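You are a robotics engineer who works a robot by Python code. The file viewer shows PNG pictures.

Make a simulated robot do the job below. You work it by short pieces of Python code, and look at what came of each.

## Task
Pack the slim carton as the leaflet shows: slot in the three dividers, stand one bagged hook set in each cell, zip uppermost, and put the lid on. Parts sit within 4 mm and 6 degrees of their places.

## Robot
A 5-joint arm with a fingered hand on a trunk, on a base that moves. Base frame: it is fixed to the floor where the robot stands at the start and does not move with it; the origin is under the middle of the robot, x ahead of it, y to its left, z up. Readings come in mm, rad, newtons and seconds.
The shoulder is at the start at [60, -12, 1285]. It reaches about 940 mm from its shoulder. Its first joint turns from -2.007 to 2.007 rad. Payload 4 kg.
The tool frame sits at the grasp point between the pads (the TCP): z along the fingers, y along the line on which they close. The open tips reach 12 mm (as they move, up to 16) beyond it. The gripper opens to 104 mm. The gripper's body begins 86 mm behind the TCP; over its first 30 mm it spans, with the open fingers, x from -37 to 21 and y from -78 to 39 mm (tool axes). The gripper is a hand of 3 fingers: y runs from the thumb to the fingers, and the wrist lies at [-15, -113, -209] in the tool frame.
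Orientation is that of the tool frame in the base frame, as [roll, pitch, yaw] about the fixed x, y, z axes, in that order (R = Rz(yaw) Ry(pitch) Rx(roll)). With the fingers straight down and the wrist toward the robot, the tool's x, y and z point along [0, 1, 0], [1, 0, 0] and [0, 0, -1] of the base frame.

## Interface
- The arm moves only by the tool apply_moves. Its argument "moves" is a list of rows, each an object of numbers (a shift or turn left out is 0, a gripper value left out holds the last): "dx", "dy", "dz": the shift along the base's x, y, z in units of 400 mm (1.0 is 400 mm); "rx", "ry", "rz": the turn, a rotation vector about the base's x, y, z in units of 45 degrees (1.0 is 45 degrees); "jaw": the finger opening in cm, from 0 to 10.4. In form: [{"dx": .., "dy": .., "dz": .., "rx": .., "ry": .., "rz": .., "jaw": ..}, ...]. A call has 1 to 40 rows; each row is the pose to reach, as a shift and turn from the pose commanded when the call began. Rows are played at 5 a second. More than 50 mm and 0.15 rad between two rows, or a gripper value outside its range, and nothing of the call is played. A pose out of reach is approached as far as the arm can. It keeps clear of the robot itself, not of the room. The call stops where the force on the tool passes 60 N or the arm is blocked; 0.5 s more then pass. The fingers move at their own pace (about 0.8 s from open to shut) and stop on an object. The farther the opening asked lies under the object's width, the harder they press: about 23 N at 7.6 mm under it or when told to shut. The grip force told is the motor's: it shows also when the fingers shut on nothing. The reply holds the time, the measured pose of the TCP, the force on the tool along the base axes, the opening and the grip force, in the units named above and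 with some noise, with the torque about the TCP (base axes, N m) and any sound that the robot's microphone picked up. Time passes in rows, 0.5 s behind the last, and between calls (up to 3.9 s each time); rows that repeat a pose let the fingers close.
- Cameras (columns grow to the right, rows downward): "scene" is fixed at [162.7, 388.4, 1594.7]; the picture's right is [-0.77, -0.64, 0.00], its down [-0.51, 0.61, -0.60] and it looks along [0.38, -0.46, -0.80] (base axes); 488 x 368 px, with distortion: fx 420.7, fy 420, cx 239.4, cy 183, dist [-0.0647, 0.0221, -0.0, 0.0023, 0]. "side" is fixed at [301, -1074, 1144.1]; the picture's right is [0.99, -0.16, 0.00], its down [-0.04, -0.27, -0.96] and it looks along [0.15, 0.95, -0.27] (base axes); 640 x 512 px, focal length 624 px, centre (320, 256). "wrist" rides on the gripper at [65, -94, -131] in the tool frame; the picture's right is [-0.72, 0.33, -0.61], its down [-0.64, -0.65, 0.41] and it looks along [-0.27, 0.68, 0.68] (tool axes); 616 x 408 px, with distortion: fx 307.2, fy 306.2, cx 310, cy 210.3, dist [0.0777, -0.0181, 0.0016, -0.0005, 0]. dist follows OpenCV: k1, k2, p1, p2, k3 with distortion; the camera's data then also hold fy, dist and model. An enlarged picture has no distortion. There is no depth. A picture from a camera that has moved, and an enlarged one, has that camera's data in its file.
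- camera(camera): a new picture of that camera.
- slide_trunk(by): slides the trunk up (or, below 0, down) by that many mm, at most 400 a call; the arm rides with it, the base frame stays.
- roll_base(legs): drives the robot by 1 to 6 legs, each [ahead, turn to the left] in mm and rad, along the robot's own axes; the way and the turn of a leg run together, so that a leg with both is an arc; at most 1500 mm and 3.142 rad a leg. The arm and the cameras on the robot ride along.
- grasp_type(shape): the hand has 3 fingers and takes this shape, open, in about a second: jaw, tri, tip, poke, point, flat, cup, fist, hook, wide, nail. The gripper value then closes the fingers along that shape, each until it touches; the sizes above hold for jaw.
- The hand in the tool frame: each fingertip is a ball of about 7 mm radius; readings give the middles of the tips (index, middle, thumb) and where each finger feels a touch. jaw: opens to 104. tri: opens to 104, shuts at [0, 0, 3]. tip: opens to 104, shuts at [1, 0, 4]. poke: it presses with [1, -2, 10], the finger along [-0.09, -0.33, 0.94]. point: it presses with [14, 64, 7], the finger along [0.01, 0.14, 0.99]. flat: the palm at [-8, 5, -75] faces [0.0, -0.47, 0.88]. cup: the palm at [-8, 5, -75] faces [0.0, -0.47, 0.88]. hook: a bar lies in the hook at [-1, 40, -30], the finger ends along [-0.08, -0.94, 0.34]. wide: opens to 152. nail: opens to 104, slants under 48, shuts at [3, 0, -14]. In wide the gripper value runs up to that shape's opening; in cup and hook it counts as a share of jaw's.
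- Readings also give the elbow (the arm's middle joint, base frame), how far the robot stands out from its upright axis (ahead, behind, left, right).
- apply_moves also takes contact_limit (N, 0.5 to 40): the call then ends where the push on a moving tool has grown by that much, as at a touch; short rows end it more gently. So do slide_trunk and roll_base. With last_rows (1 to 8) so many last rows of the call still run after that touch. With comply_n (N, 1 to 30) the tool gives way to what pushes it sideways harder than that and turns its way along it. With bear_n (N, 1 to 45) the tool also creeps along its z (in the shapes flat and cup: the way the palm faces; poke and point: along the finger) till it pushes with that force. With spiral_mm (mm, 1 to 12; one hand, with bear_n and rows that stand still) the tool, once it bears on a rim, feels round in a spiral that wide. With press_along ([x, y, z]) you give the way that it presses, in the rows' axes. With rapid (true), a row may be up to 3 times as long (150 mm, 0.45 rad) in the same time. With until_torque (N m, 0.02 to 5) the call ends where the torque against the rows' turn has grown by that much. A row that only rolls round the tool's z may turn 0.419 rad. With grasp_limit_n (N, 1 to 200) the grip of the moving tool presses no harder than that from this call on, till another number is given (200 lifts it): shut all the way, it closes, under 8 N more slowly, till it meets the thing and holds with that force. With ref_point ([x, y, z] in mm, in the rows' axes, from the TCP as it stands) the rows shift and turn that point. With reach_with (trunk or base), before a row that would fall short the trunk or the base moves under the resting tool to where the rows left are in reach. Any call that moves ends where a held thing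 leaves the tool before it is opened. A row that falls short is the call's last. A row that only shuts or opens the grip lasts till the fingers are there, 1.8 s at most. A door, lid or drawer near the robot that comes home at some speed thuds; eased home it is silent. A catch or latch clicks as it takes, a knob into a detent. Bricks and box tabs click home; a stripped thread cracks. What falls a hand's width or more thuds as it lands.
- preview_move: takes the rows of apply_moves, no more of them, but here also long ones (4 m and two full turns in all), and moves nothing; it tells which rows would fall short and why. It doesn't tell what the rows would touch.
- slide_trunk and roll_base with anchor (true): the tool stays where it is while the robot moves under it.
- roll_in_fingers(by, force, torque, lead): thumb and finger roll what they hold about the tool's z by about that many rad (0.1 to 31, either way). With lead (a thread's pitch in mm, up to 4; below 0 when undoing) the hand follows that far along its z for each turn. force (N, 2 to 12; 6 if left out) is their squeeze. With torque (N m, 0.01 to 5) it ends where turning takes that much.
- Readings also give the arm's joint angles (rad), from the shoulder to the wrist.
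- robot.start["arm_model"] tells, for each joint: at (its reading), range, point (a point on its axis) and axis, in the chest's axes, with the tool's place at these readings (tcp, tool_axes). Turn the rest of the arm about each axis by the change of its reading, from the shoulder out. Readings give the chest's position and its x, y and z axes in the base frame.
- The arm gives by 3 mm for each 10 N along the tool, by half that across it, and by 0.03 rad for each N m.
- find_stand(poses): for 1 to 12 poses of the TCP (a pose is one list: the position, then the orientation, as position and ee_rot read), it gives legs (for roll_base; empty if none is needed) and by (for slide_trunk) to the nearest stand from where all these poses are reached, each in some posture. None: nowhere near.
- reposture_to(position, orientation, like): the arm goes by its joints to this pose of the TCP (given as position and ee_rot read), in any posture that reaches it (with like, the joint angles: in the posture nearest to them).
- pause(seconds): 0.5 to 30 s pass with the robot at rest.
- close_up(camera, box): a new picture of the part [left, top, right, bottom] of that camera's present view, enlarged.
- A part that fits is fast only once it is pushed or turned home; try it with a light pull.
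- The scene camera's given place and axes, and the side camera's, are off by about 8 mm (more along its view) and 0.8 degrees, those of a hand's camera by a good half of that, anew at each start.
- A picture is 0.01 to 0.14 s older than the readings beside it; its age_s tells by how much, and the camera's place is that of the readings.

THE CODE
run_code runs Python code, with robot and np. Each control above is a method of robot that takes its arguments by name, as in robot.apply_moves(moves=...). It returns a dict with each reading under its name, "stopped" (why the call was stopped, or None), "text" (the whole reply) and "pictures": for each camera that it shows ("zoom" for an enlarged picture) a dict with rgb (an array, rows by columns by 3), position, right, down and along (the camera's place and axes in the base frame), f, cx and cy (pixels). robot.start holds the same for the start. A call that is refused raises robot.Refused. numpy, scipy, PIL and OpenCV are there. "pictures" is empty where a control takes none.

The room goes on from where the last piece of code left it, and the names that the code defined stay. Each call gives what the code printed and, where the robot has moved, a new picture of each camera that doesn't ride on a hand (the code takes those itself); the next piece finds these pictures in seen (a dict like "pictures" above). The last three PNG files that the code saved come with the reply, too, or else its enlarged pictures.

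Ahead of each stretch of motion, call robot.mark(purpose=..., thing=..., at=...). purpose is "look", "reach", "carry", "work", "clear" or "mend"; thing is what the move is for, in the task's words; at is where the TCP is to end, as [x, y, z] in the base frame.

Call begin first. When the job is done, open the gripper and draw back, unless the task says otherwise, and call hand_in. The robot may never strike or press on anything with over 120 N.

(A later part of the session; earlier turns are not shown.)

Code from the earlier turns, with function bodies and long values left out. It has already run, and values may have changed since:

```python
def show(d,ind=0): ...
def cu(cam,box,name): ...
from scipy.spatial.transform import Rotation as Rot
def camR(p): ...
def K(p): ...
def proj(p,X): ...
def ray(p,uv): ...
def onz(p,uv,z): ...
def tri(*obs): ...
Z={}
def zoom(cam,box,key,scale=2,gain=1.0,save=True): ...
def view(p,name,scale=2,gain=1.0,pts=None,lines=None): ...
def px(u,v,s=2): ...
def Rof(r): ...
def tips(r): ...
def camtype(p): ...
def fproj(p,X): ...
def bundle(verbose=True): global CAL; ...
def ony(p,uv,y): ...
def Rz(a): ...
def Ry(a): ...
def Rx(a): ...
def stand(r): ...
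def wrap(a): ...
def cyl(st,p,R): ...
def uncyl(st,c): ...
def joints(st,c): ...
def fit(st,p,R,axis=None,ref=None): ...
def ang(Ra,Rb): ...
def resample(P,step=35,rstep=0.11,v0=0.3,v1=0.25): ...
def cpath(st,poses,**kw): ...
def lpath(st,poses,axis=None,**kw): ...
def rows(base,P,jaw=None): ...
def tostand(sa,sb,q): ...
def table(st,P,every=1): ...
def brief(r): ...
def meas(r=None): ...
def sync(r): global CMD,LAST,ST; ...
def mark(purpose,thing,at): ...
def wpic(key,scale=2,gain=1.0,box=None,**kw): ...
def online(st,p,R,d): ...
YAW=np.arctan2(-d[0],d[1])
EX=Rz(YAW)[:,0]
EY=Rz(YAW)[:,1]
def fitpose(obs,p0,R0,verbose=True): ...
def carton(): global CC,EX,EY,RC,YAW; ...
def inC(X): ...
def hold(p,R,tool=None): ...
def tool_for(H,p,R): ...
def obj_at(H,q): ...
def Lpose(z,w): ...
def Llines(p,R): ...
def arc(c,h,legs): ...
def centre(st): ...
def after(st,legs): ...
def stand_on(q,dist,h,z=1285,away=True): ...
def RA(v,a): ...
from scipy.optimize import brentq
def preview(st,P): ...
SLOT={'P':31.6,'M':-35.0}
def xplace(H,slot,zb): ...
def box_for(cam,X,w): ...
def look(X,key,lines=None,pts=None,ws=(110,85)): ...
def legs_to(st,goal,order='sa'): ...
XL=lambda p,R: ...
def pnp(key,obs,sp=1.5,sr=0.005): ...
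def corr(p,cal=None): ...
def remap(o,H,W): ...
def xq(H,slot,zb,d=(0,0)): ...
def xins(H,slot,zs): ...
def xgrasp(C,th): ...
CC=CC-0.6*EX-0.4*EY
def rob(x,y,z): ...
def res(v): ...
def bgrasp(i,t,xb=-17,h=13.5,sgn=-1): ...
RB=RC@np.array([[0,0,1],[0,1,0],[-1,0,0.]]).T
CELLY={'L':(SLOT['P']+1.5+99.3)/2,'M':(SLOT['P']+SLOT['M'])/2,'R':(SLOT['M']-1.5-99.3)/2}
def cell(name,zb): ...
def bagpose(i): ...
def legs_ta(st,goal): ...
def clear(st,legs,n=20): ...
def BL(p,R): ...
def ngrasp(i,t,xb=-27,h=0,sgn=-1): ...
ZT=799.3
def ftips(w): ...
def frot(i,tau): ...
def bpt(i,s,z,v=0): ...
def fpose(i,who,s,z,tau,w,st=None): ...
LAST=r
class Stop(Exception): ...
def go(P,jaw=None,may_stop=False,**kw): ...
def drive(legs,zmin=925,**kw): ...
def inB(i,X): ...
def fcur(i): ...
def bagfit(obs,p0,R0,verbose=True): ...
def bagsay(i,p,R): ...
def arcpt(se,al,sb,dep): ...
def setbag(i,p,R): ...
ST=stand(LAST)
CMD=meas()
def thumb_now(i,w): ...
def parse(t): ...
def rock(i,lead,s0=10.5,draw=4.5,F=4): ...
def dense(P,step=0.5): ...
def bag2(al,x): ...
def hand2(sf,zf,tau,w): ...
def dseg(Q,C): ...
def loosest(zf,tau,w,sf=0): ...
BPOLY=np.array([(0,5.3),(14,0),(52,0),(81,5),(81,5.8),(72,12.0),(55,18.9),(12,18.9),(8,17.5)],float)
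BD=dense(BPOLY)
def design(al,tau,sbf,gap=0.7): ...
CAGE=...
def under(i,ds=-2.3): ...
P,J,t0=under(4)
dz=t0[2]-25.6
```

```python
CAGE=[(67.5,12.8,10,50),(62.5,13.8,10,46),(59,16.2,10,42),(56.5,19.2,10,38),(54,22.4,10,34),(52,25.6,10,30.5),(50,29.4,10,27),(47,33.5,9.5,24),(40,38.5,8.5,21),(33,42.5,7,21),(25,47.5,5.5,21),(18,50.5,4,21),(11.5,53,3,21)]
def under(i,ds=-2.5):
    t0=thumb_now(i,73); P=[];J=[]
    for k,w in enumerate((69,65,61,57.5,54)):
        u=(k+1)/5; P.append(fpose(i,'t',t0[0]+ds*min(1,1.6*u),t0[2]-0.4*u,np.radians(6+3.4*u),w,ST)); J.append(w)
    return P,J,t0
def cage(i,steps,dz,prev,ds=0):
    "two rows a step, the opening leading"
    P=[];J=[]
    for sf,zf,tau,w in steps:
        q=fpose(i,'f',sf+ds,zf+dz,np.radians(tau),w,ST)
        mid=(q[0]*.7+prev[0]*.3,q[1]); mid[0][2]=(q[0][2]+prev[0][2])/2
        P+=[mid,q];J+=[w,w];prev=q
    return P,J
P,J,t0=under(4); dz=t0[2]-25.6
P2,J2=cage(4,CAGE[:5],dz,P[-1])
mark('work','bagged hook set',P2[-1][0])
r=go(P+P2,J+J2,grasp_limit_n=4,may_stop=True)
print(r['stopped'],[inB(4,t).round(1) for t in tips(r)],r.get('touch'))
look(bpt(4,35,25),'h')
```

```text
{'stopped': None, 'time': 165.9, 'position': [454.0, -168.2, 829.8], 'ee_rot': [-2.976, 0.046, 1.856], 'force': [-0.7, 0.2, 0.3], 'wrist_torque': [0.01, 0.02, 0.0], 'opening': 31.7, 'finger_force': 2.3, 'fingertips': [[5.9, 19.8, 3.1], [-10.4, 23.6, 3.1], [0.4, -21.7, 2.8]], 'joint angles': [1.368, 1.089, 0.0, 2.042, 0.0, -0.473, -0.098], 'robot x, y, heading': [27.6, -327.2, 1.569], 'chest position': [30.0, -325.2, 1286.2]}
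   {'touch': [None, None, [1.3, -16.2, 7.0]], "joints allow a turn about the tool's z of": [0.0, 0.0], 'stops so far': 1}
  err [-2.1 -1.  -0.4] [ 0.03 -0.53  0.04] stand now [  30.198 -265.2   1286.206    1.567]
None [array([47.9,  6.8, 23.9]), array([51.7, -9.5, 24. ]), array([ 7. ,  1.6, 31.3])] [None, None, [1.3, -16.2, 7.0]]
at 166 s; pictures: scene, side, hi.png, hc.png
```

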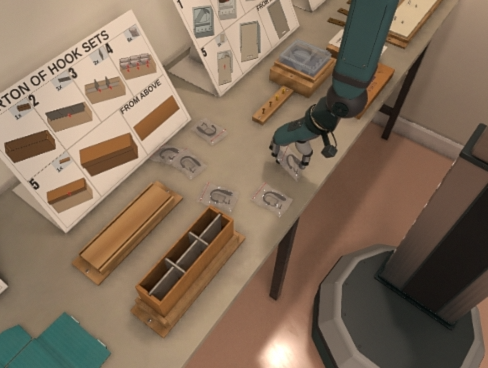

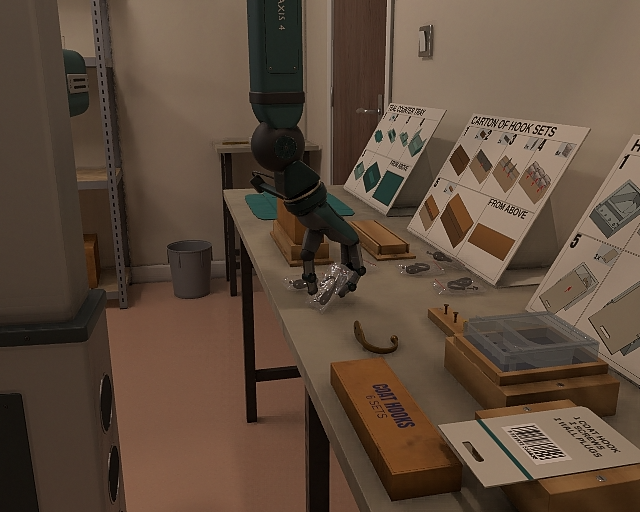

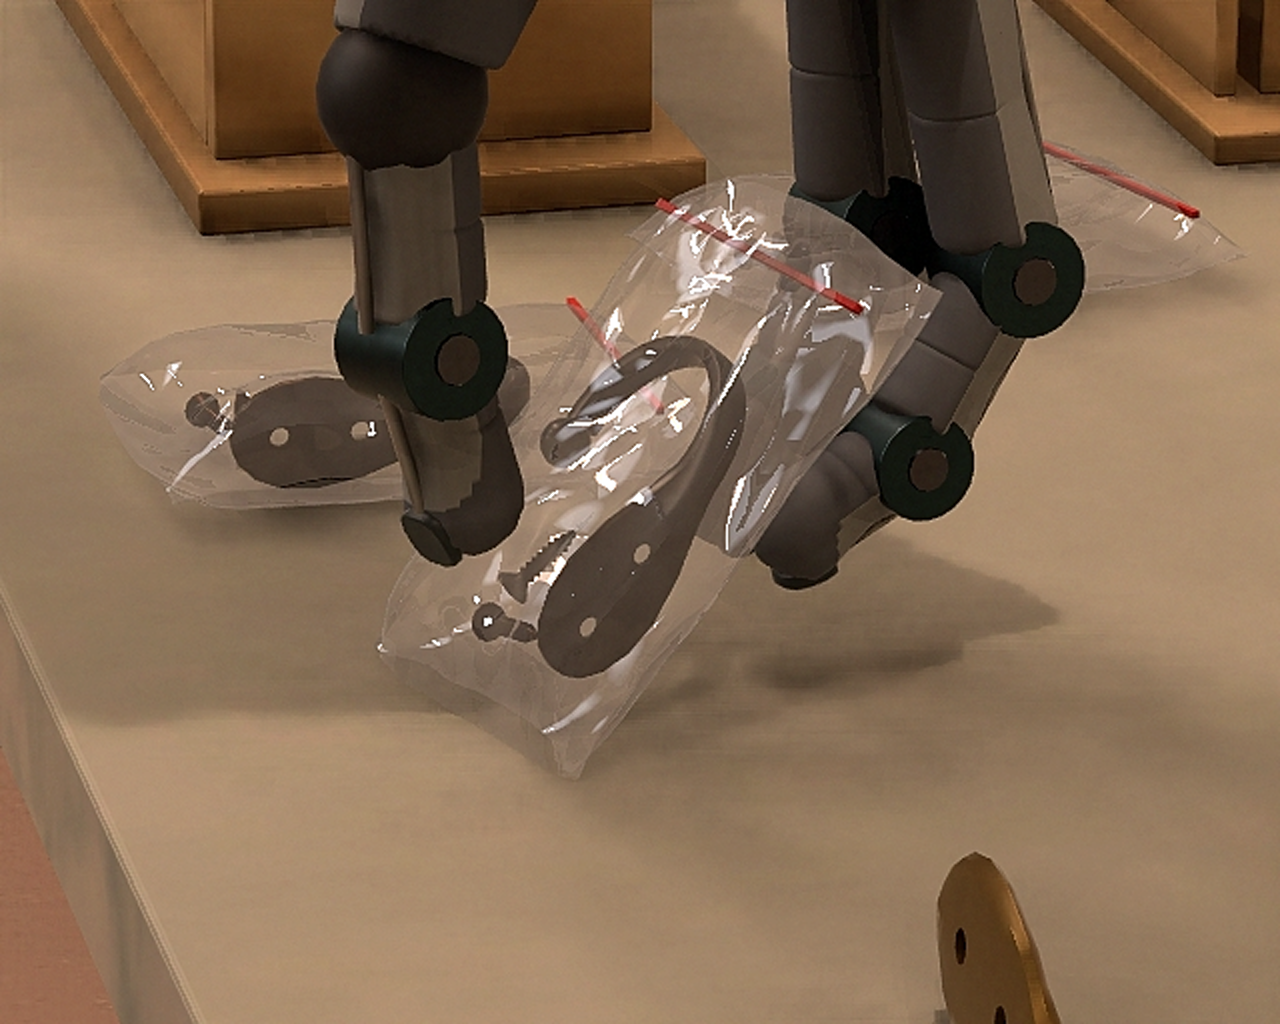

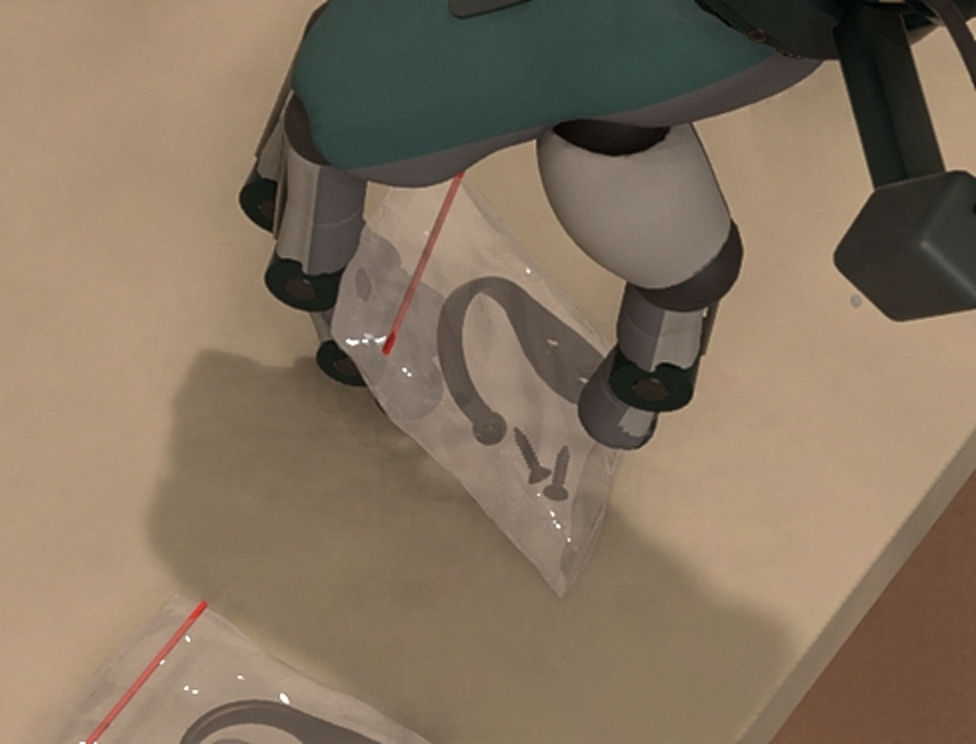

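```python
obs=[('zp','hi',658,203),('zm','hi',862,308),('ball','hi',568,441),('tp','hi',379,649),('tm','hi',577,778),('em','hi',941,293),
('zp','hc',387,352),('ball','hc',488,428),('tp','hc',562,598)]
p0,R0=bagpose(4); p,R=bagfit(obs,p0,R0@Rot.from_euler('y',-45,degrees=True).as_matrix())[:2]
bagsay(4,p,R)
print('tips in bag',[((t-[0,0,ZT-801.4]-p)@R+[0,0,9.35]).round(1) for t in tips(LAST)])
print(inB(4,p+R@[0,28.6,-4.1]),inB(4,p+R@[0,-28.1,-4.1]))
```

```text
resid [0.4 0.3 0.6 0.3 0.6 0.7 0.3 0.3 0.3]
tail edge [9.3 0.1 1.3] zip edge [63.7  3.6 61.2] rise 47.7 width axis [-0.063  0.998 -0.001]
tips in bag [array([44.5,  4.3, -6.9]), array([ 46.5, -12.2,  -8.8]), array([22.3,  1.7, 28.5])]
[ 7.447 28.592  1.278] [ 11.048 -27.993   1.315]
at 166 s; pictures: none, as the robot has not moved
```

```python
def arcf(se,al,sb,dep=12.3): a=np.radians(al); return se+sb*np.cos(a)+dep*np.sin(a),sb*np.sin(a)-dep*np.cos(a)
se=9.3
print(arcf(se,47.7,45.5,13))
ARC=[(52.5,45.5,5,34),(57,45,0.5,34),(60,45,0.5,37.2),(64,47,0.5,34),(69,49.5,1,30.5),(75,52,1.5,27),(81,53.5,2.5,23.5),(86,54,3,23.5)]
P=[];J=[]
for al,sb,tau,w in ARC:
    sf,zf=arcf(se,al,sb); weff=w-2.3 if len(P)<2 else w
    l=loosest(zf,np.radians(tau),weff,sf)
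    print(al,sb,tau,w,round(sf,1),round(zf,1),l and (float(l['al']),float(l['sbf']),float(l['tail'])))
    P.append(fpose(4,'f',sf+1,zf,np.radians(tau),weff,ST)); J.append(w)
preview(ST,P)
print(robot.start['arm_model'])
```

```text
(np.float64(49.53727359941661), np.float64(24.904052145899684))
52.5 45.5 5 34 46.8 28.6 (41.5, 58.8, -6.4)
57 45 0.5 34 44.1 31.0 (48.5, 54.8, -3.5)
60 45 0.5 37.2 42.5 32.8 (34.5, 72.6, -23.1)
64 47 0.5 34 41.0 36.9 (35.5, 75.9, -26.0)
69 49.5 1 30.5 38.5 41.8 (35.5, 82.0, -32.4)
75 52 1.5 27 34.6 47.0 None
81 53.5 2.5 23.5 29.8 50.9 None
86 54 3 23.5 25.3 53.0 None
1 lead rows; every row is in reach
{'at': [-0.06807, 2.58937, 0.0, 0.91787, 0.0, -2.008, 0.09809], 'range': [[-1.95477, 1.95477], [-0.31416, 2.70526], [0.0, 0.0], [0.03491, 2.56563], [0.0, 0.0], [-2.00713, 2.00713], [-3.00197, 3.00197]], 'point': [[60.0, -0.1, -99.9], [60.0, -0.1, 0.1], [113.3, 3.5, -86.6], [205.9, 9.9, -308.5], [200.2, 9.5, -427.8], [114.2, 3.6, -653.0], [183.9, 8.4, -648.0]], 'axis': [[0.0, 0.0001, -1.0], [-0.0681, 0.9977, 0.0001], [0.0, 0.0, 0.0], [-0.0681, 0.9977, 0.0001], [0.0, 0.0, 0.0], [-0.0681, 0.9977, 0.0001], [0.9951, 0.0679, 0.0716]], 'slides': [False, False, False, False, False, False, False], 'tcp': [349.6, 38.2, -669.7], 'tool_axes': [[-0.0748, 0.9924, 0.0978], [0.5475, -0.0411, 0.8358], [0.8335, 0.116, -0.5402]]}
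at 166 s; pictures: scene, side
```

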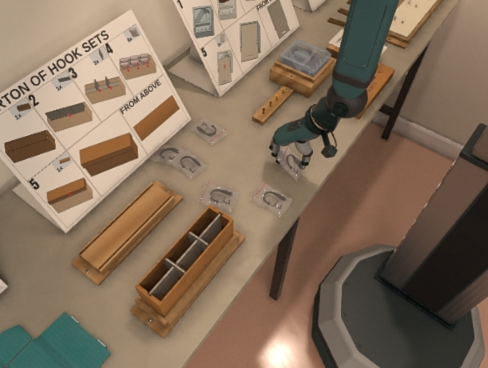

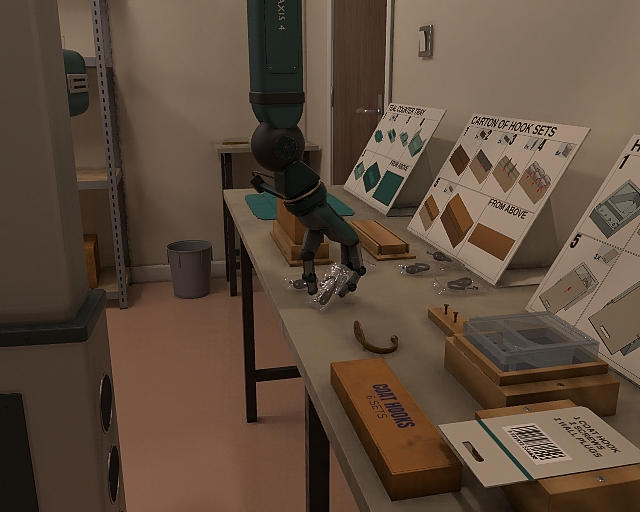

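```python
ARC=[(52.5,45.5,5,34),(57,45,0.5,34),(60,45,0.5,37.2),(64,47,0.5,31.5),(69,49.5,1,27),(75,52,1.5,23.5),(81,53.5,2.5,23.5),(85,54,3,23.5)]
P=[];J=[]
for al,sb,tau,w in ARC:
    sf,zf=arcf(se,al,sb); weff=w-2.3 if len(P)<2 else w
    P.append(fpose(4,'f',sf+1.5,zf,np.radians(tau),weff,ST)); J.append(w)
r=go(P,J,may_stop=True)
print(r['stopped'],[inB(4,t).round(1) for t in tips(r)],r.get('touch'))
look(bpt(4,25,40),'h')
```

```text
{'stopped': None, 'time': 167.9, 'position': [432.5, -173.2, 856.4], 'ee_rot': [-3.099, 0.059, 1.855], 'force': [-0.1, -0.6, -0.4], 'wrist_torque': [-0.02, 0.0, -0.03], 'opening': 25.7, 'finger_force': 0.1, 'fingertips': [[5.8, 17.7, 2.2], [-10.4, 19.7, 3.8], [0.2, -17.3, 1.9]], 'joint angles': [1.372, 1.031, 0.0, 2.217, 0.0, -0.71, -0.105], 'robot x, y, heading': [27.6, -327.2, 1.569], 'chest position': [30.0, -325.1, 1286.2]}
   {"joints allow a turn about the tool's z of": [0.0, 0.0], 'stops so far': 1}
  err [-2.7  0.2 -0.5] [ 0.24 -0.51 -0.01] stand now [  30.198 -265.1   1286.2      1.567]
None [array([24.4,  8.1, 53.8]), array([26.4, -8.2, 53.1]), array([-10.5,   2.6,  55.9])] None
at 168 s; pictures: scene, side, hi.png, hc.png
```

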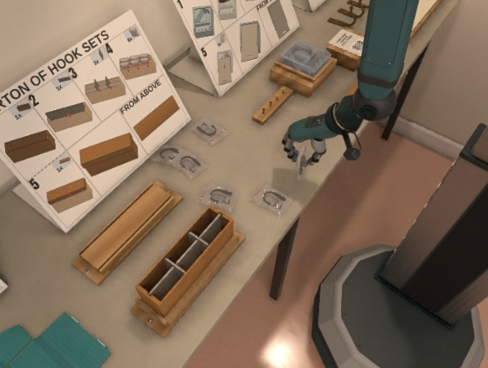

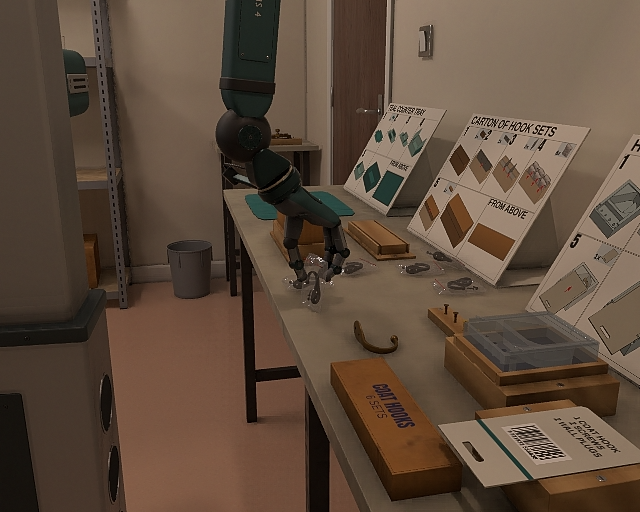

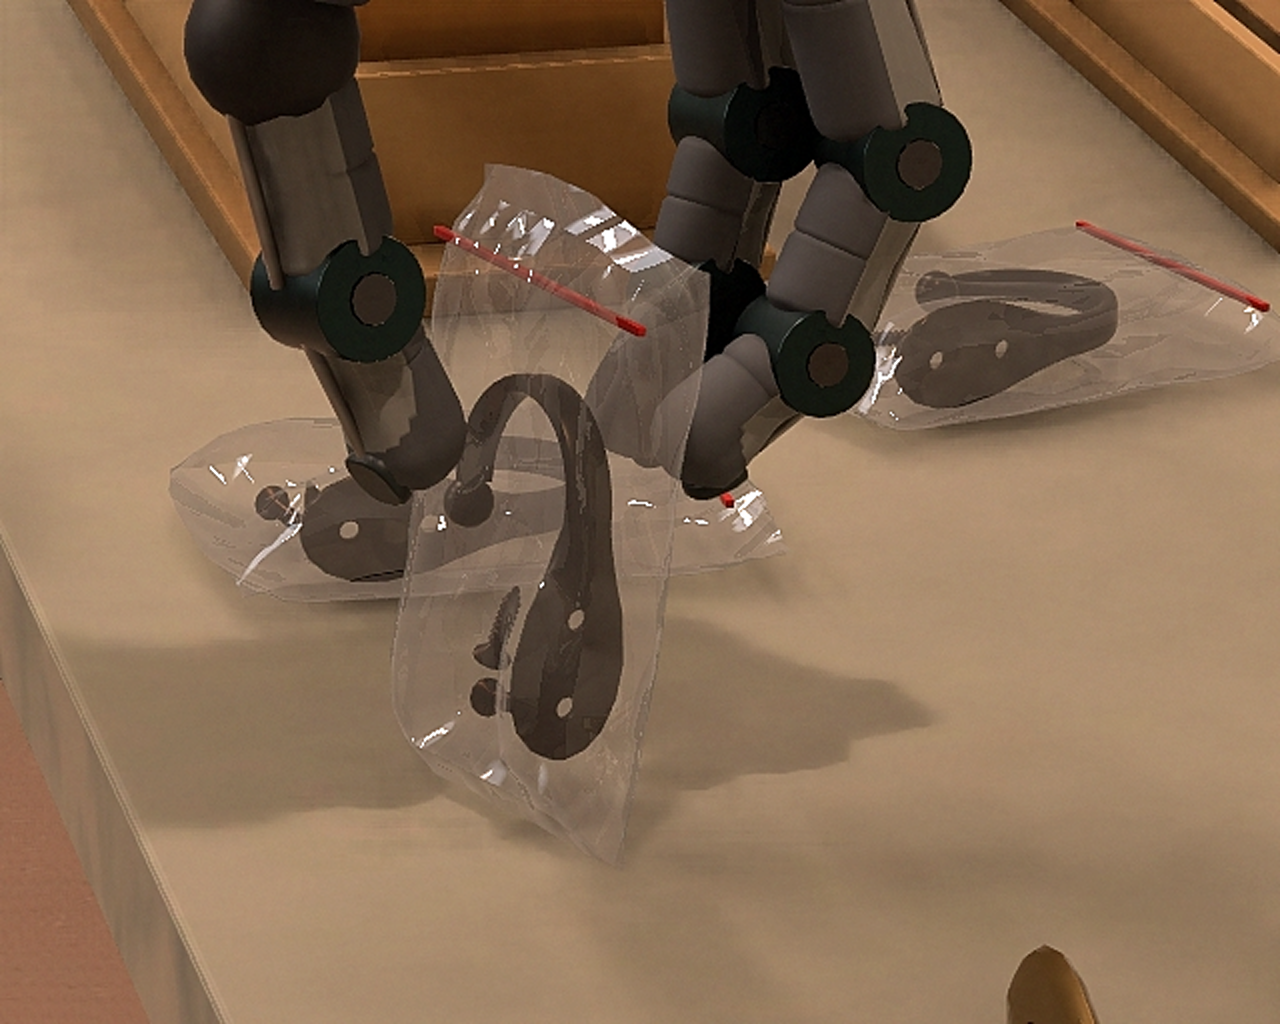

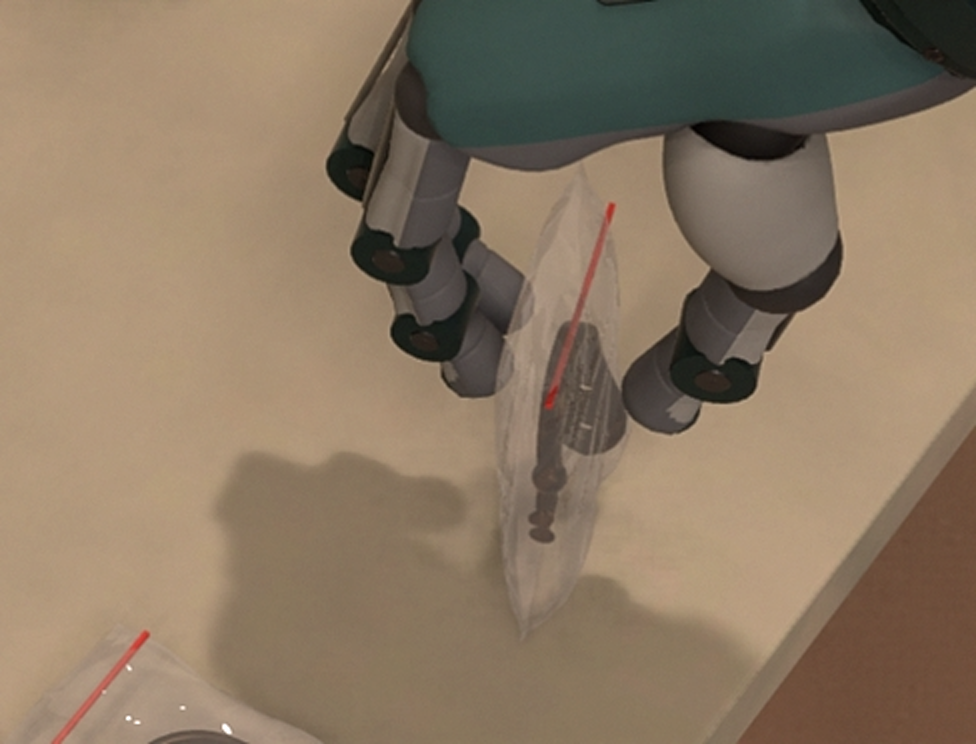

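```python
mark('reach','bagged hook set',CMD[0])
r=go([CMD],0,grasp_limit_n=8,may_stop=True)
print([inB(4,t).round(1) for t in tips(r)],r.get('touch'))
look(bpt(4,15,45),'h')
```

```text
{'stopped': None, 'time': 169.0, 'position': [432.7, -173.1, 856.4], 'ee_rot': [-3.099, 0.059, 1.855], 'force': [-0.2, -0.1, 1.0], 'wrist_torque': [0.03, 0.01, 0.0], 'opening': 16.1, 'finger_force': 7.5, 'fingertips': [[5.4, 15.7, 4.1], [-11.4, 15.3, 3.5], [-0.3, -15.3, 3.3]], 'joint angles': [1.372, 1.031, 0.0, 2.217, 0.0, -0.71, -0.105], 'robot x, y, heading': [27.6, -327.2, 1.569], 'chest position': [30.0, -325.1, 1286.1]}
   {'mean force': [0.01, -0.17, 0.35], 'touch': [[5.8, 11.9, 3.1], [-11.2, 9.1, 4.1], [0.1, -8.8, 3.3]], "joints allow a turn about the tool's z of": [0.0, 0.0], 'stops so far': 1}
  err [-2.5  0.3 -0.5] [ 0.24 -0.51 -0.01] stand now [  30.198 -265.1   1286.1      1.567]
[array([22.6,  7.6, 52. ]), array([22.2, -9.1, 53.6]), array([-8.4,  2.1, 54.5])] [[5.8, 11.9, 3.1], [-11.2, 9.1, 4.1], [0.1, -8.8, 3.3]]
at 169 s; pictures: scene, side, hi.png, hc.png
```

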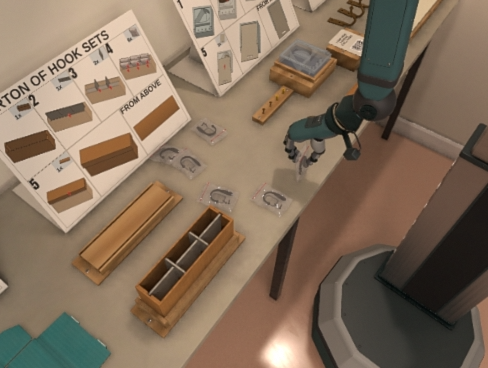

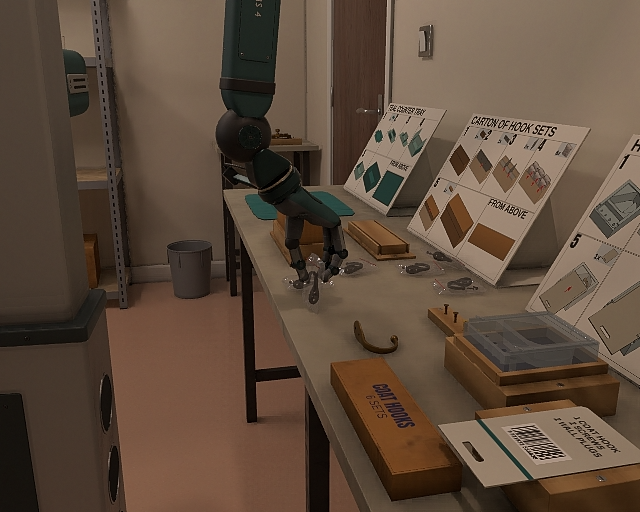

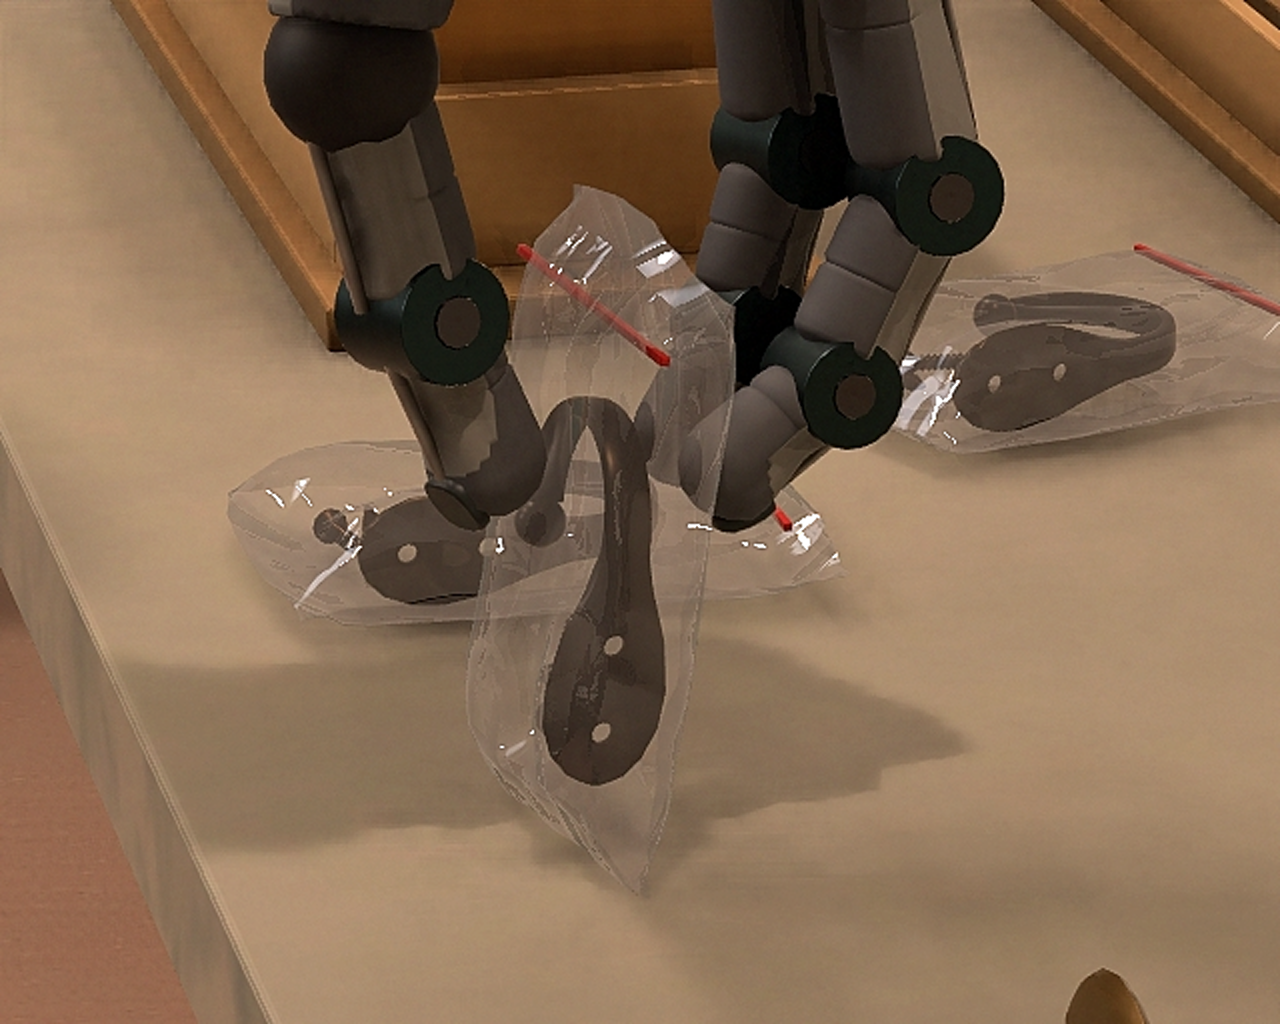

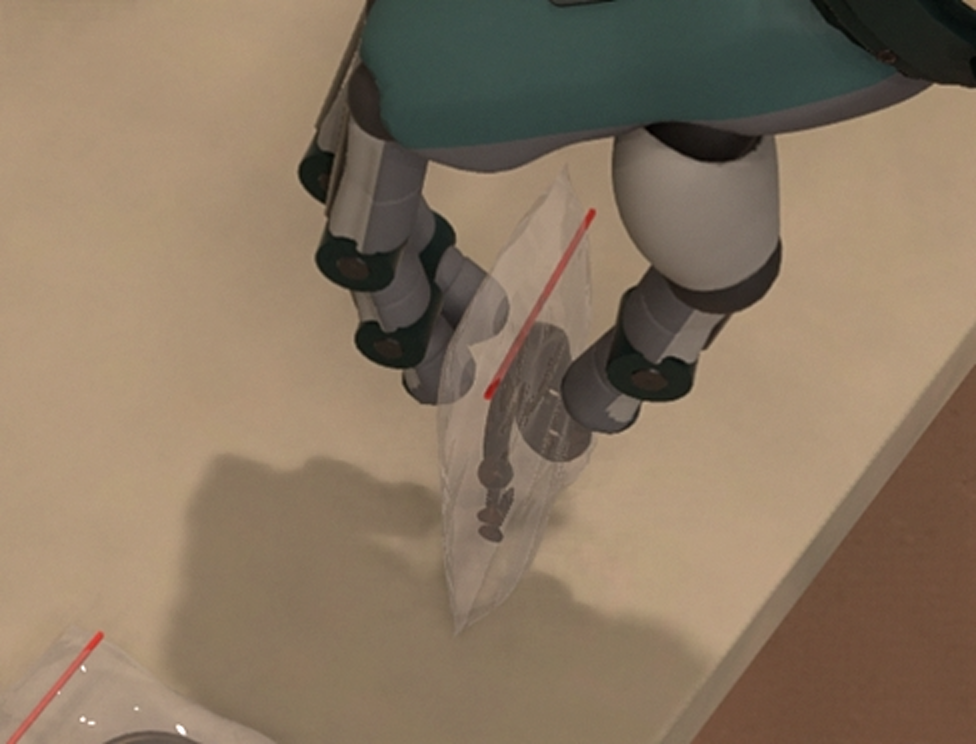

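```python
obs=[('zp','hi',520,248),('zm','hi',667,361),('ball','hi',541,522),('tm','hi',641,895),('em','hi',734,306),('ep','hi',575,184),
('zp','hc',489,397),('zm','hc',593,210),('ball','hc',495,471),('tp','hc',457,636),('em','hc',567,166)]
p0,R0=bagpose(4); p,R=bagfit(obs,p0,R0@Rot.from_euler('y',-85,degrees=True).as_matrix())[:2]
bagsay(4,p,R)
print('tips in bag',[((t-[0,0,ZT-801.4]-p)@R+[0,0,9.35]).round(1) for t in tips(LAST)])
print(RB,CC,YAW,CELLY)
```

```text
resid [0.4 0.4 0.7 0.3 0.1 0.1 0.3 0.4 0.7 0.4 1.2]
tail edge [5.3 2.9 2. ] zip edge [17.   1.9 82.2] rise 81.6 width axis [0.067 0.998 0.003]
tips in bag [array([54. ,  6. , -3.9]), array([ 55.8, -10.7,  -4.4]), array([52. , -1.6, 26.7])]
[[ 0.    -0.074 -0.997]
 [ 0.     0.997 -0.074]
 [ 1.     0.     0.   ]] [455.018 176.129 897.558] 0.07403471688938762 {'L': np.float64(66.14658269409867), 'M': np.float64(-1.553417305901334), 'R': -67.7}
at 169 s; pictures: none, as the robot has not moved
```

```python
DZ=np.array([0,0,ZT-801.4])
def ahead_for(q):
    return brentq(lambda d:cyl(after(ST,[[d,0]]),*q)[1],-700,700)
H=hold(p+DZ,R,meas())
def bagat(name,zb,g=1.8,lean=0.0):
    "standing bag: middle of its tail end, zb from the rim, g from the dome-side wall; in the robot's readings"
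    return cell(name,zb)+EX*(9.45+g-12.35)+DZ, Rot.from_rotvec(-EY*np.radians(lean)).as_matrix()@RB
q=tool_for(H,*bagat('fR',22))
d=ahead_for(q); st2=after(ST,[[d,0]]); print(q[0],d,st2,cyl(st2,*q),clear(ST,[[d,0]]))
q1=tostand(st2,ST,q); print(q1[0])
P=cpath(ST,[CMD,(CMD[0]+[0,0,25],CMD[1]),q1],step=30)
print(len(P)); preview(ST,P)
qi=tool_for(H,*bagat('fR',-42)); preview(st2,[q,qi])
print([inC(qi[0]-DZ+qi[1]@t).round(1) for t in ftips(16)])
```

```text
[470.3   109.261 974.276] 339.0128606896421 [  31.217   74.011 1286.2      1.567] (array([   0.054,  306.006, 1171.03 ,    2.388,   -0.104]), np.float64(2.9944792615724255e-17)) (61, 202)
[ 469.181 -229.75   974.276]
7
1 lead rows; every row is in reach
1 lead rows; every row is in reach
[array([ 25.3, -61.1,  12.2]), array([ 26. , -78.1,  13.1]), array([ -5.1, -69. ,  10.4])]
at 169 s; pictures: scene, side
```

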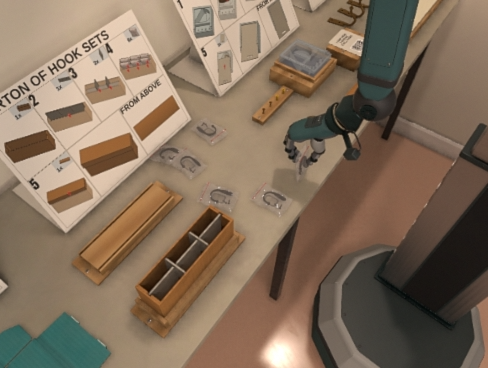

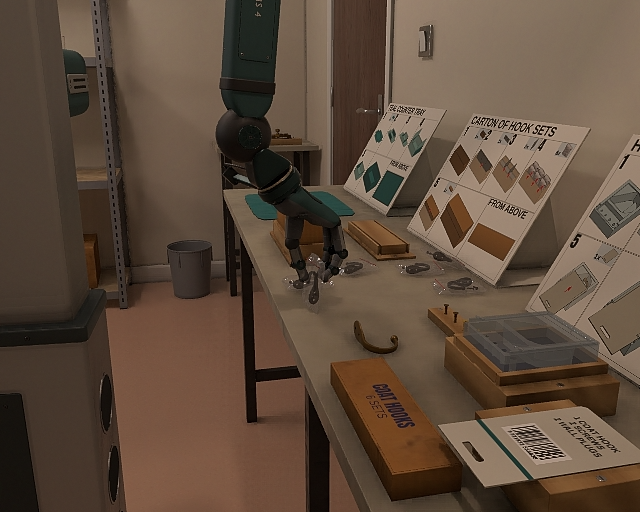

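```python
mark('carry','bagged hook set',qi[0])
r=go(P,0)
drive([[d,0]])
print(ST,LAST['opening'],LAST.get('touch'),LAST['position'])
pb,Rb=obj_at(H,meas()); pb=pb-DZ
print(inC(pb))
look(pb+[0,0,25],'h',lines=BL(pb,Rb),ws=(100,100))
```

```text
{'stopped': None, 'time': 170.9, 'position': [466.6, -230.2, 974.2], 'ee_rot': [3.025, 0.071, 1.697], 'force': [-0.2, 0.2, 0.5], 'wrist_torque': [0.02, 0.02, 0.01], 'opening': 15.1, 'finger_force': 8.3, 'fingertips': [[5.4, 15.7, 4.1], [-11.4, 15.3, 3.5], [1.4, -14.2, 2.8]], 'joint angles': [1.513, 0.7, 0.0, 2.389, 0.0, -0.712, -0.103], 'robot x, y, heading': [27.6, -327.2, 1.569], 'chest position': [29.9, -325.1, 1286.2]}
   {'touch': [[5.4, 11.1, 2.8], [-11.2, 9.3, 4.5], [-0.3, -9.6, 2.9]], "joints allow a turn about the tool's z of": [0.0, 0.0], 'stops so far': 1}
  err [-2.6 -0.5 -0.1] [ 0.1  -0.65 -0.2 ] stand now [  30.098 -265.1   1286.2      1.567]
{'stopped': None, 'time': 173.6, 'position': [468.0, 113.1, 972.4], 'ee_rot': [3.025, 0.071, 1.697], 'force': [1.1, -0.9, -0.1], 'wrist_torque': [0.0, 0.0, 0.03], 'opening': 15.2, 'finger_force': 8.2, 'fingertips': [[5.4, 15.7, 4.1], [-11.4, 15.3, 3.5], [0.0, -14.2, 3.4]], 'joint angles': [1.513, 0.702, 0.0, 2.389, 0.0, -0.712, -0.105], 'robot x, y, heading': [28.8, 21.3, 1.566], 'chest position': [29.1, 18.5, 1284.8]}
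   {'touch': [[6.8, 10.3, 2.6], [-10.8, 8.9, 4.1], [-0.1, -9.0, 2.1]], 'stops so far': 1}
stand [  29.394   78.5   1284.824    1.566] [286.0, 286.0, 326.0, 490.0]
[  29.394   78.5   1284.824    1.566] 15.2 [[6.8, 10.3, 2.6], [-10.8, 8.9, 4.1], [-0.1, -9.0, 2.1]] [468.0, 113.1, 972.4]
[ 11.44  -63.664  20.156]
at 174 s; pictures: scene, side, hi.png, hc.png
```

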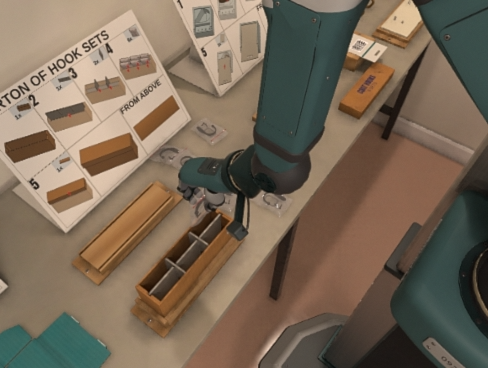

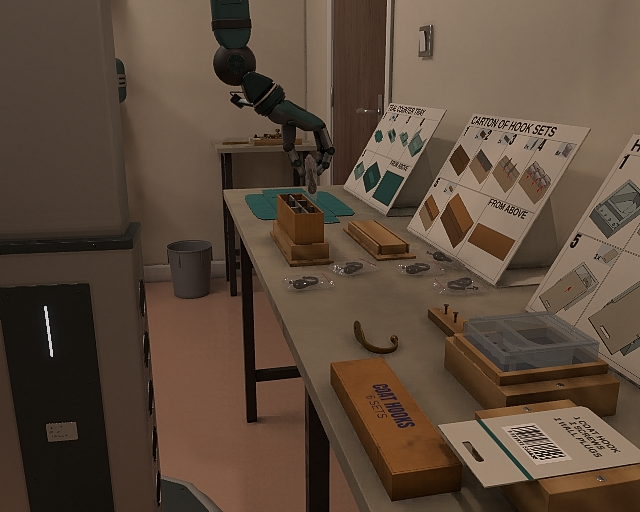

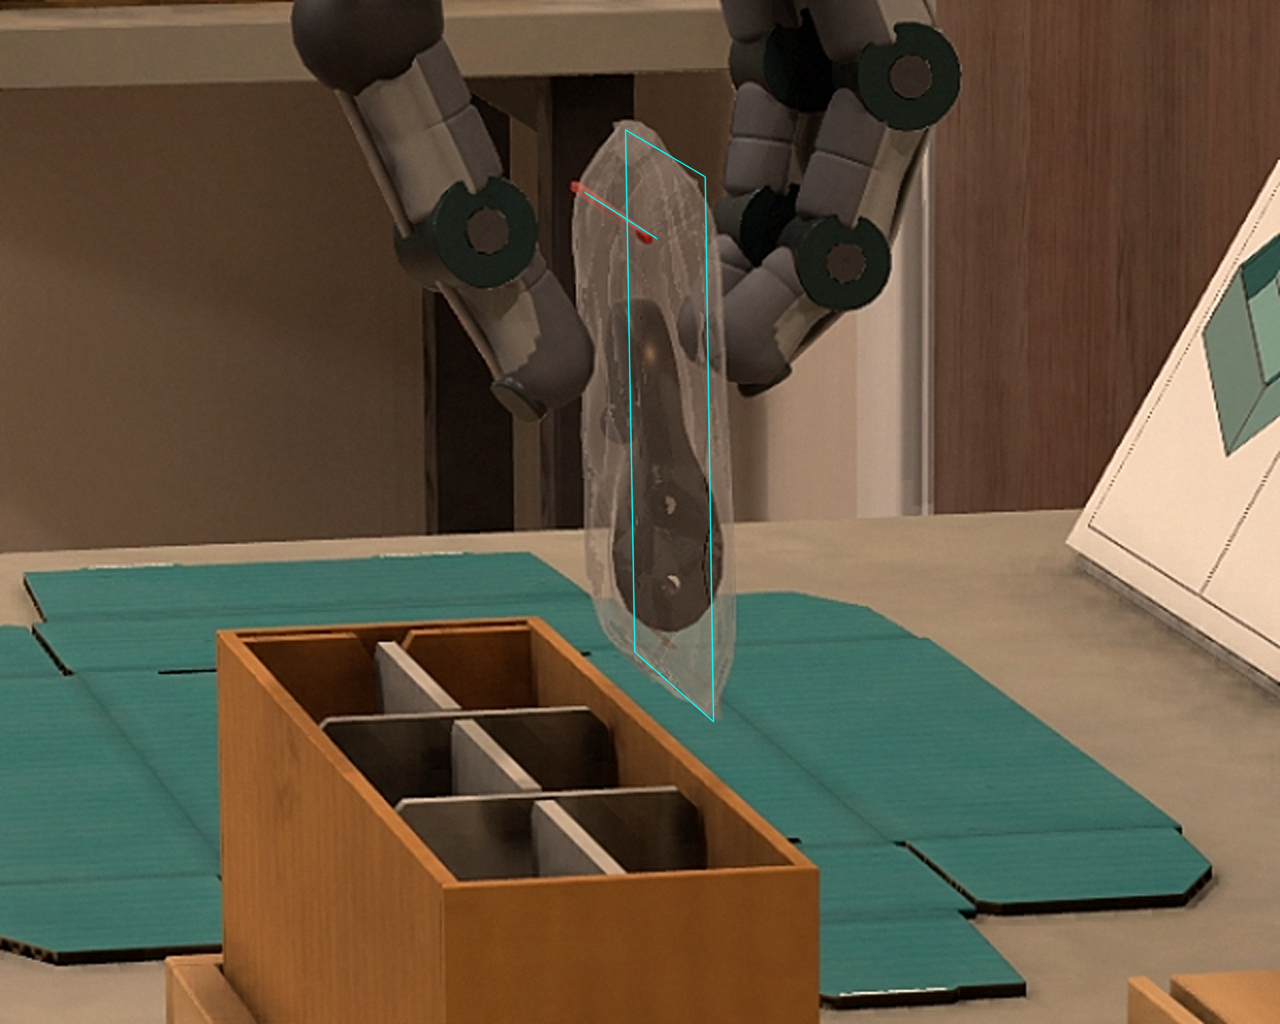

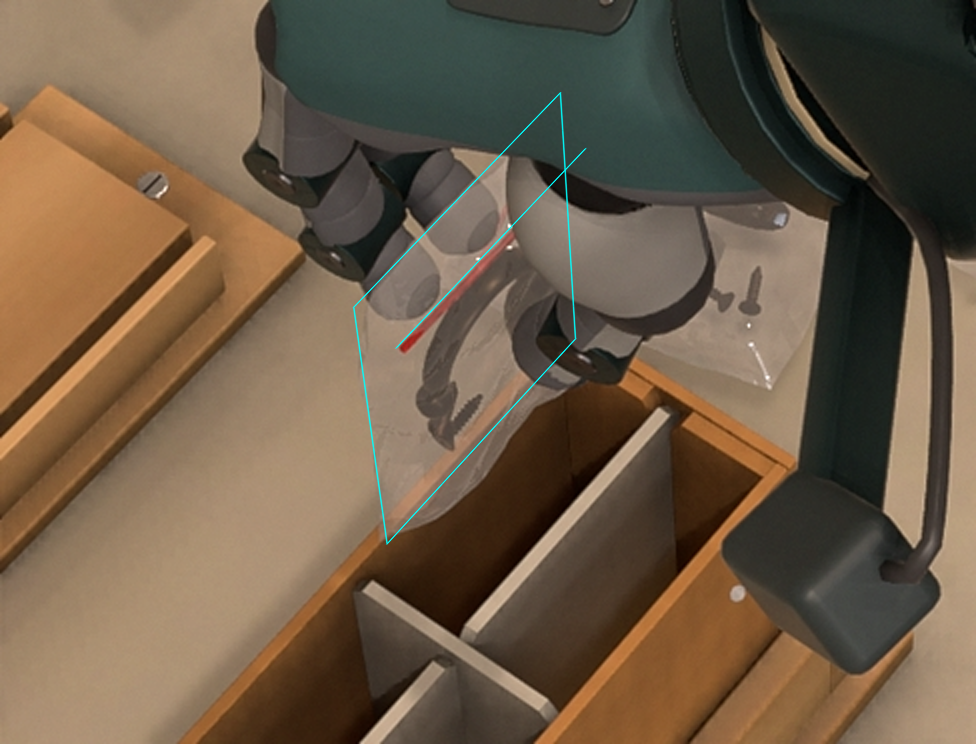

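```python
obs=[('zp','hi',575,186),('zm','hi',648,238),('tm','hi',716,717),('ep','hi',619,122),('zp','hc',402,350),('ball','hc',434,400),('tp','hc',386,541)]
p,R=bagfit(obs,pb,Rb)[:2]
def csay(p,R):
    M=RB.T@R; print('tail mid in carton',inC(p).round(1),'zip mid',inC(p+R@[72,0,0]).round(1),'rot(about up, width, thick)',np.degrees(Rot.from_matrix(M).as_rotvec()).round(1))
csay(p,R); csay(pb,Rb)
def CL():
    o=[[x,y,0] for x,y in ((-28.1,-105.15),(28.1,-105.15),(28.1,105.15),(-28.1,105.15),(-28.1,-105.15))]
    Ls=[o,[[0,-100,-1.8],[0,100,-1.8]]]+[[[-22,y,-1.8],[22,y,-1.8]] for y in SLOT.values()]
    return [[CC+RC@np.array(v) for v in L] for L in Ls]
view(corr(Z['hi']),'hi',2,1.8,lines=CL()); view(corr(Z['hc']),'hc',2,1.3,lines=CL())
print(CMD[0],LAST['position'])
```

```text
resid [0.3 0.4 0.1 0.4 0.3 0.5 0.4]
tail mid in carton [ 11.8 -63.5  20.9] zip mid [  9.4 -63.9  92.8] rot(about up, width, thick) [-0.1 -1.9 -0.4]
tail mid in carton [ 11.4 -63.7  20.2] zip mid [ 10.6 -63.7  92.2] rot(about up, width, thick) [-0.2 -0.7 -0. ]
[468.  113.1 972.4] [468.0, 113.1, 972.4]
at 174 s; pictures: hi.png, hc.png
```

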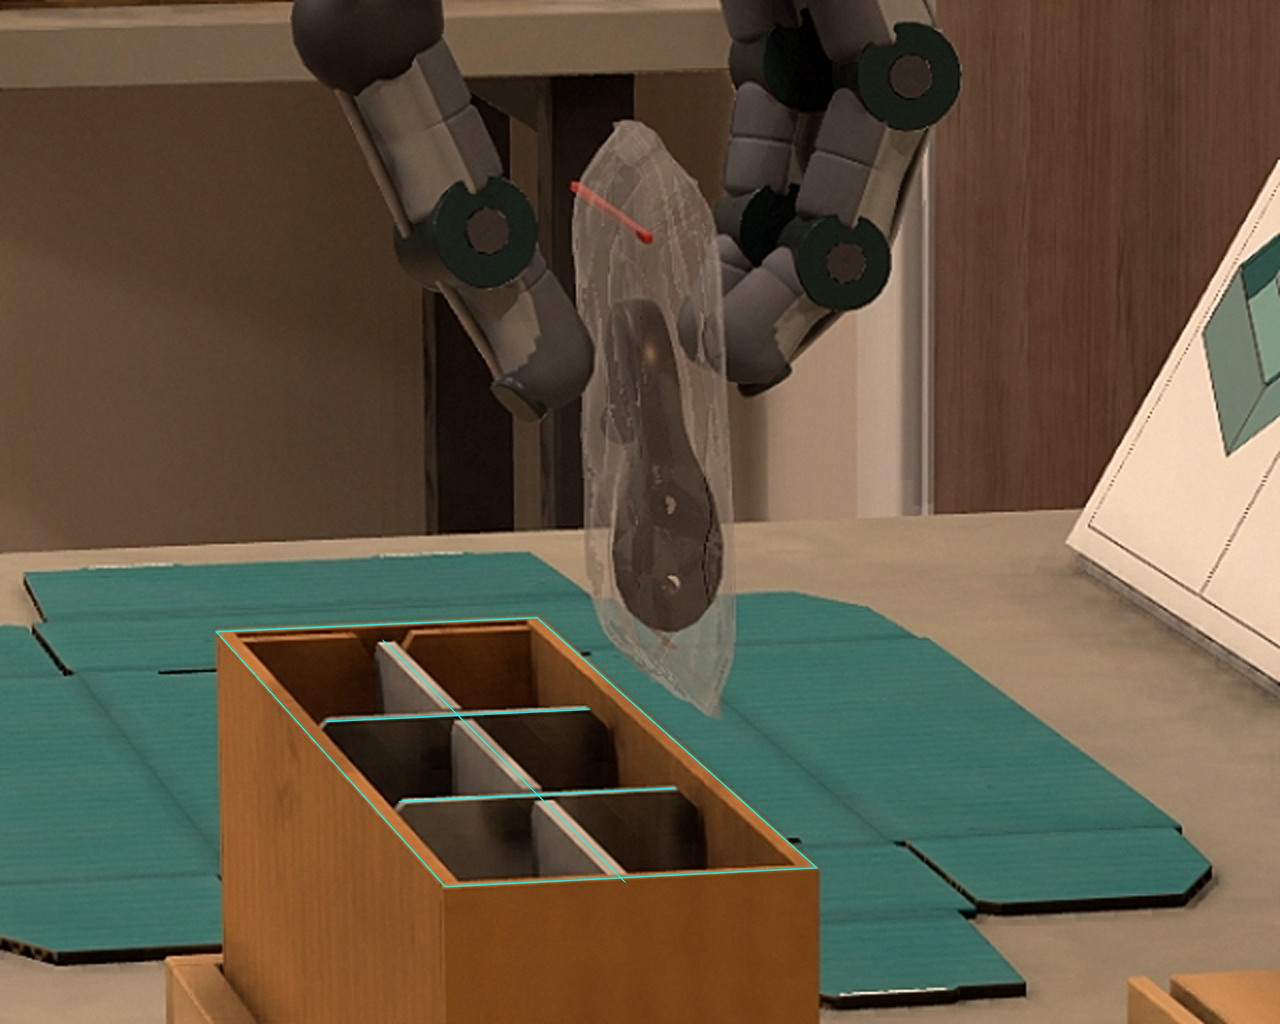

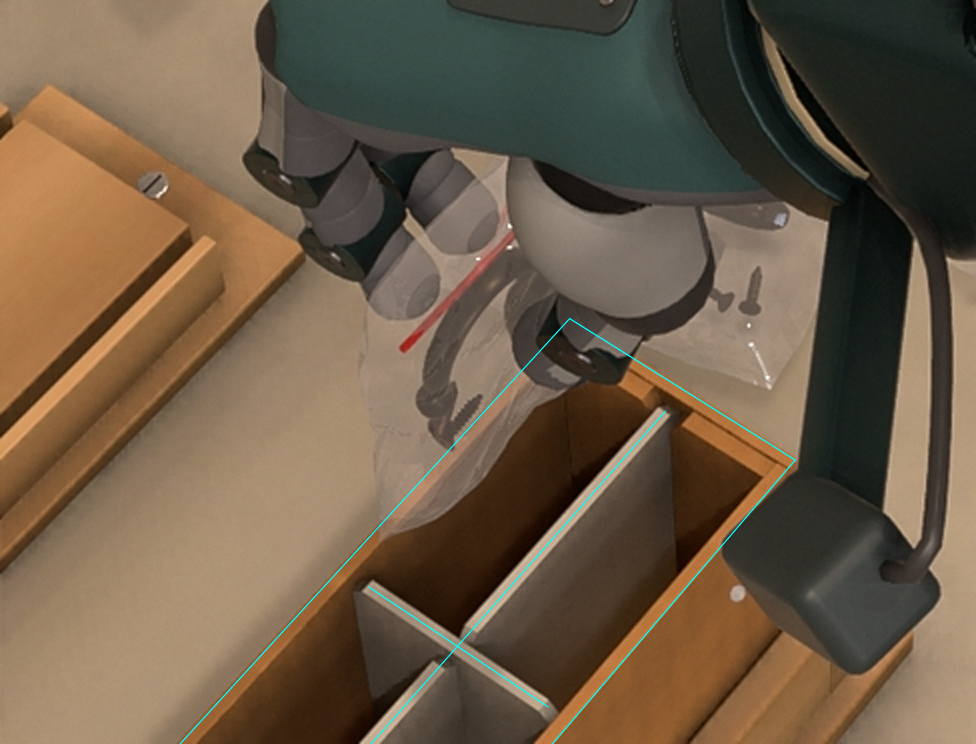

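```python
def put(name,p,R,g=2.0,depth=None,clr=10.0):
    global H
    H=hold(p+DZ,R,CMD); z0=inC(p)[2]
    def at(zb):
        pb,Rb=bagat(name,zb,g); q=tool_for(H,pb,Rb); return fit(ST,*q,axis=[0,0,1],ref=pb)
    q=at(0); low=min(inC(q[0]-DZ+q[1]@t)[2] for t in np.array(LAST['fingertips'])); zb=depth or (clr-low)
    print('yaw given up',np.degrees(q[2]).round(1),'depth',round(zb,1))
    zs=[z0-6,5]+list(np.linspace(5,zb,6)[1:])
    P=[at(z)[:2] for z in zs]
    P[0]=((P[0][0]*.65+(CMD[0]-[0,0,6])*.35),P[0][1])
    r=go(P,0,contact_limit=3,may_stop=True)
    pb,Rb=obj_at(H,meas()); pb=pb-DZ; csay(pb,Rb); return pb,Rb
pb,Rb=put('fR',p,R)
look(pb+[0,0,50],'h',lines=BL(pb,Rb),ws=(90,90))
```

```text
yaw given up -0.0 depth -41.6
{'stopped': None, 'time': 176.5, 'position': [471.7, 108.8, 910.4], 'ee_rot': [3.06, 0.077, 1.699], 'force': [0.1, 0.8, -0.4], 'wrist_torque': [-0.01, -0.01, 0.01], 'opening': 16.0, 'finger_force': 8.3, 'fingertips': [[5.4, 14.6, 2.7], [-11.3, 13.9, 3.4], [0.2, -14.7, 2.9]], 'joint angles': [1.522, 0.904, 0.0, 2.278, 0.0, -0.77, -0.115], 'robot x, y, heading': [28.8, 21.2, 1.566], 'chest position': [29.2, 18.9, 1284.8]}
   {'touch': [[5.5, 9.8, 2.9], [-9.3, 9.1, 2.6], [0.6, -9.1, 2.9]], "joints allow a turn about the tool's z of": [0.0, 0.0], 'stops so far': 1}
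  err [ 0.3 -0.6  0.4] [-0.09  0.08 -0.09] stand now [  29.494   78.9   1284.8      1.566]
tail mid in carton [ 13.2 -68.5 -41.2] zip mid [ 13.3 -68.4  30.8] rot(about up, width, thick) [-0.1  0.1  0.1]
at 177 s; pictures: scene, side, hi.png, hc.png
```

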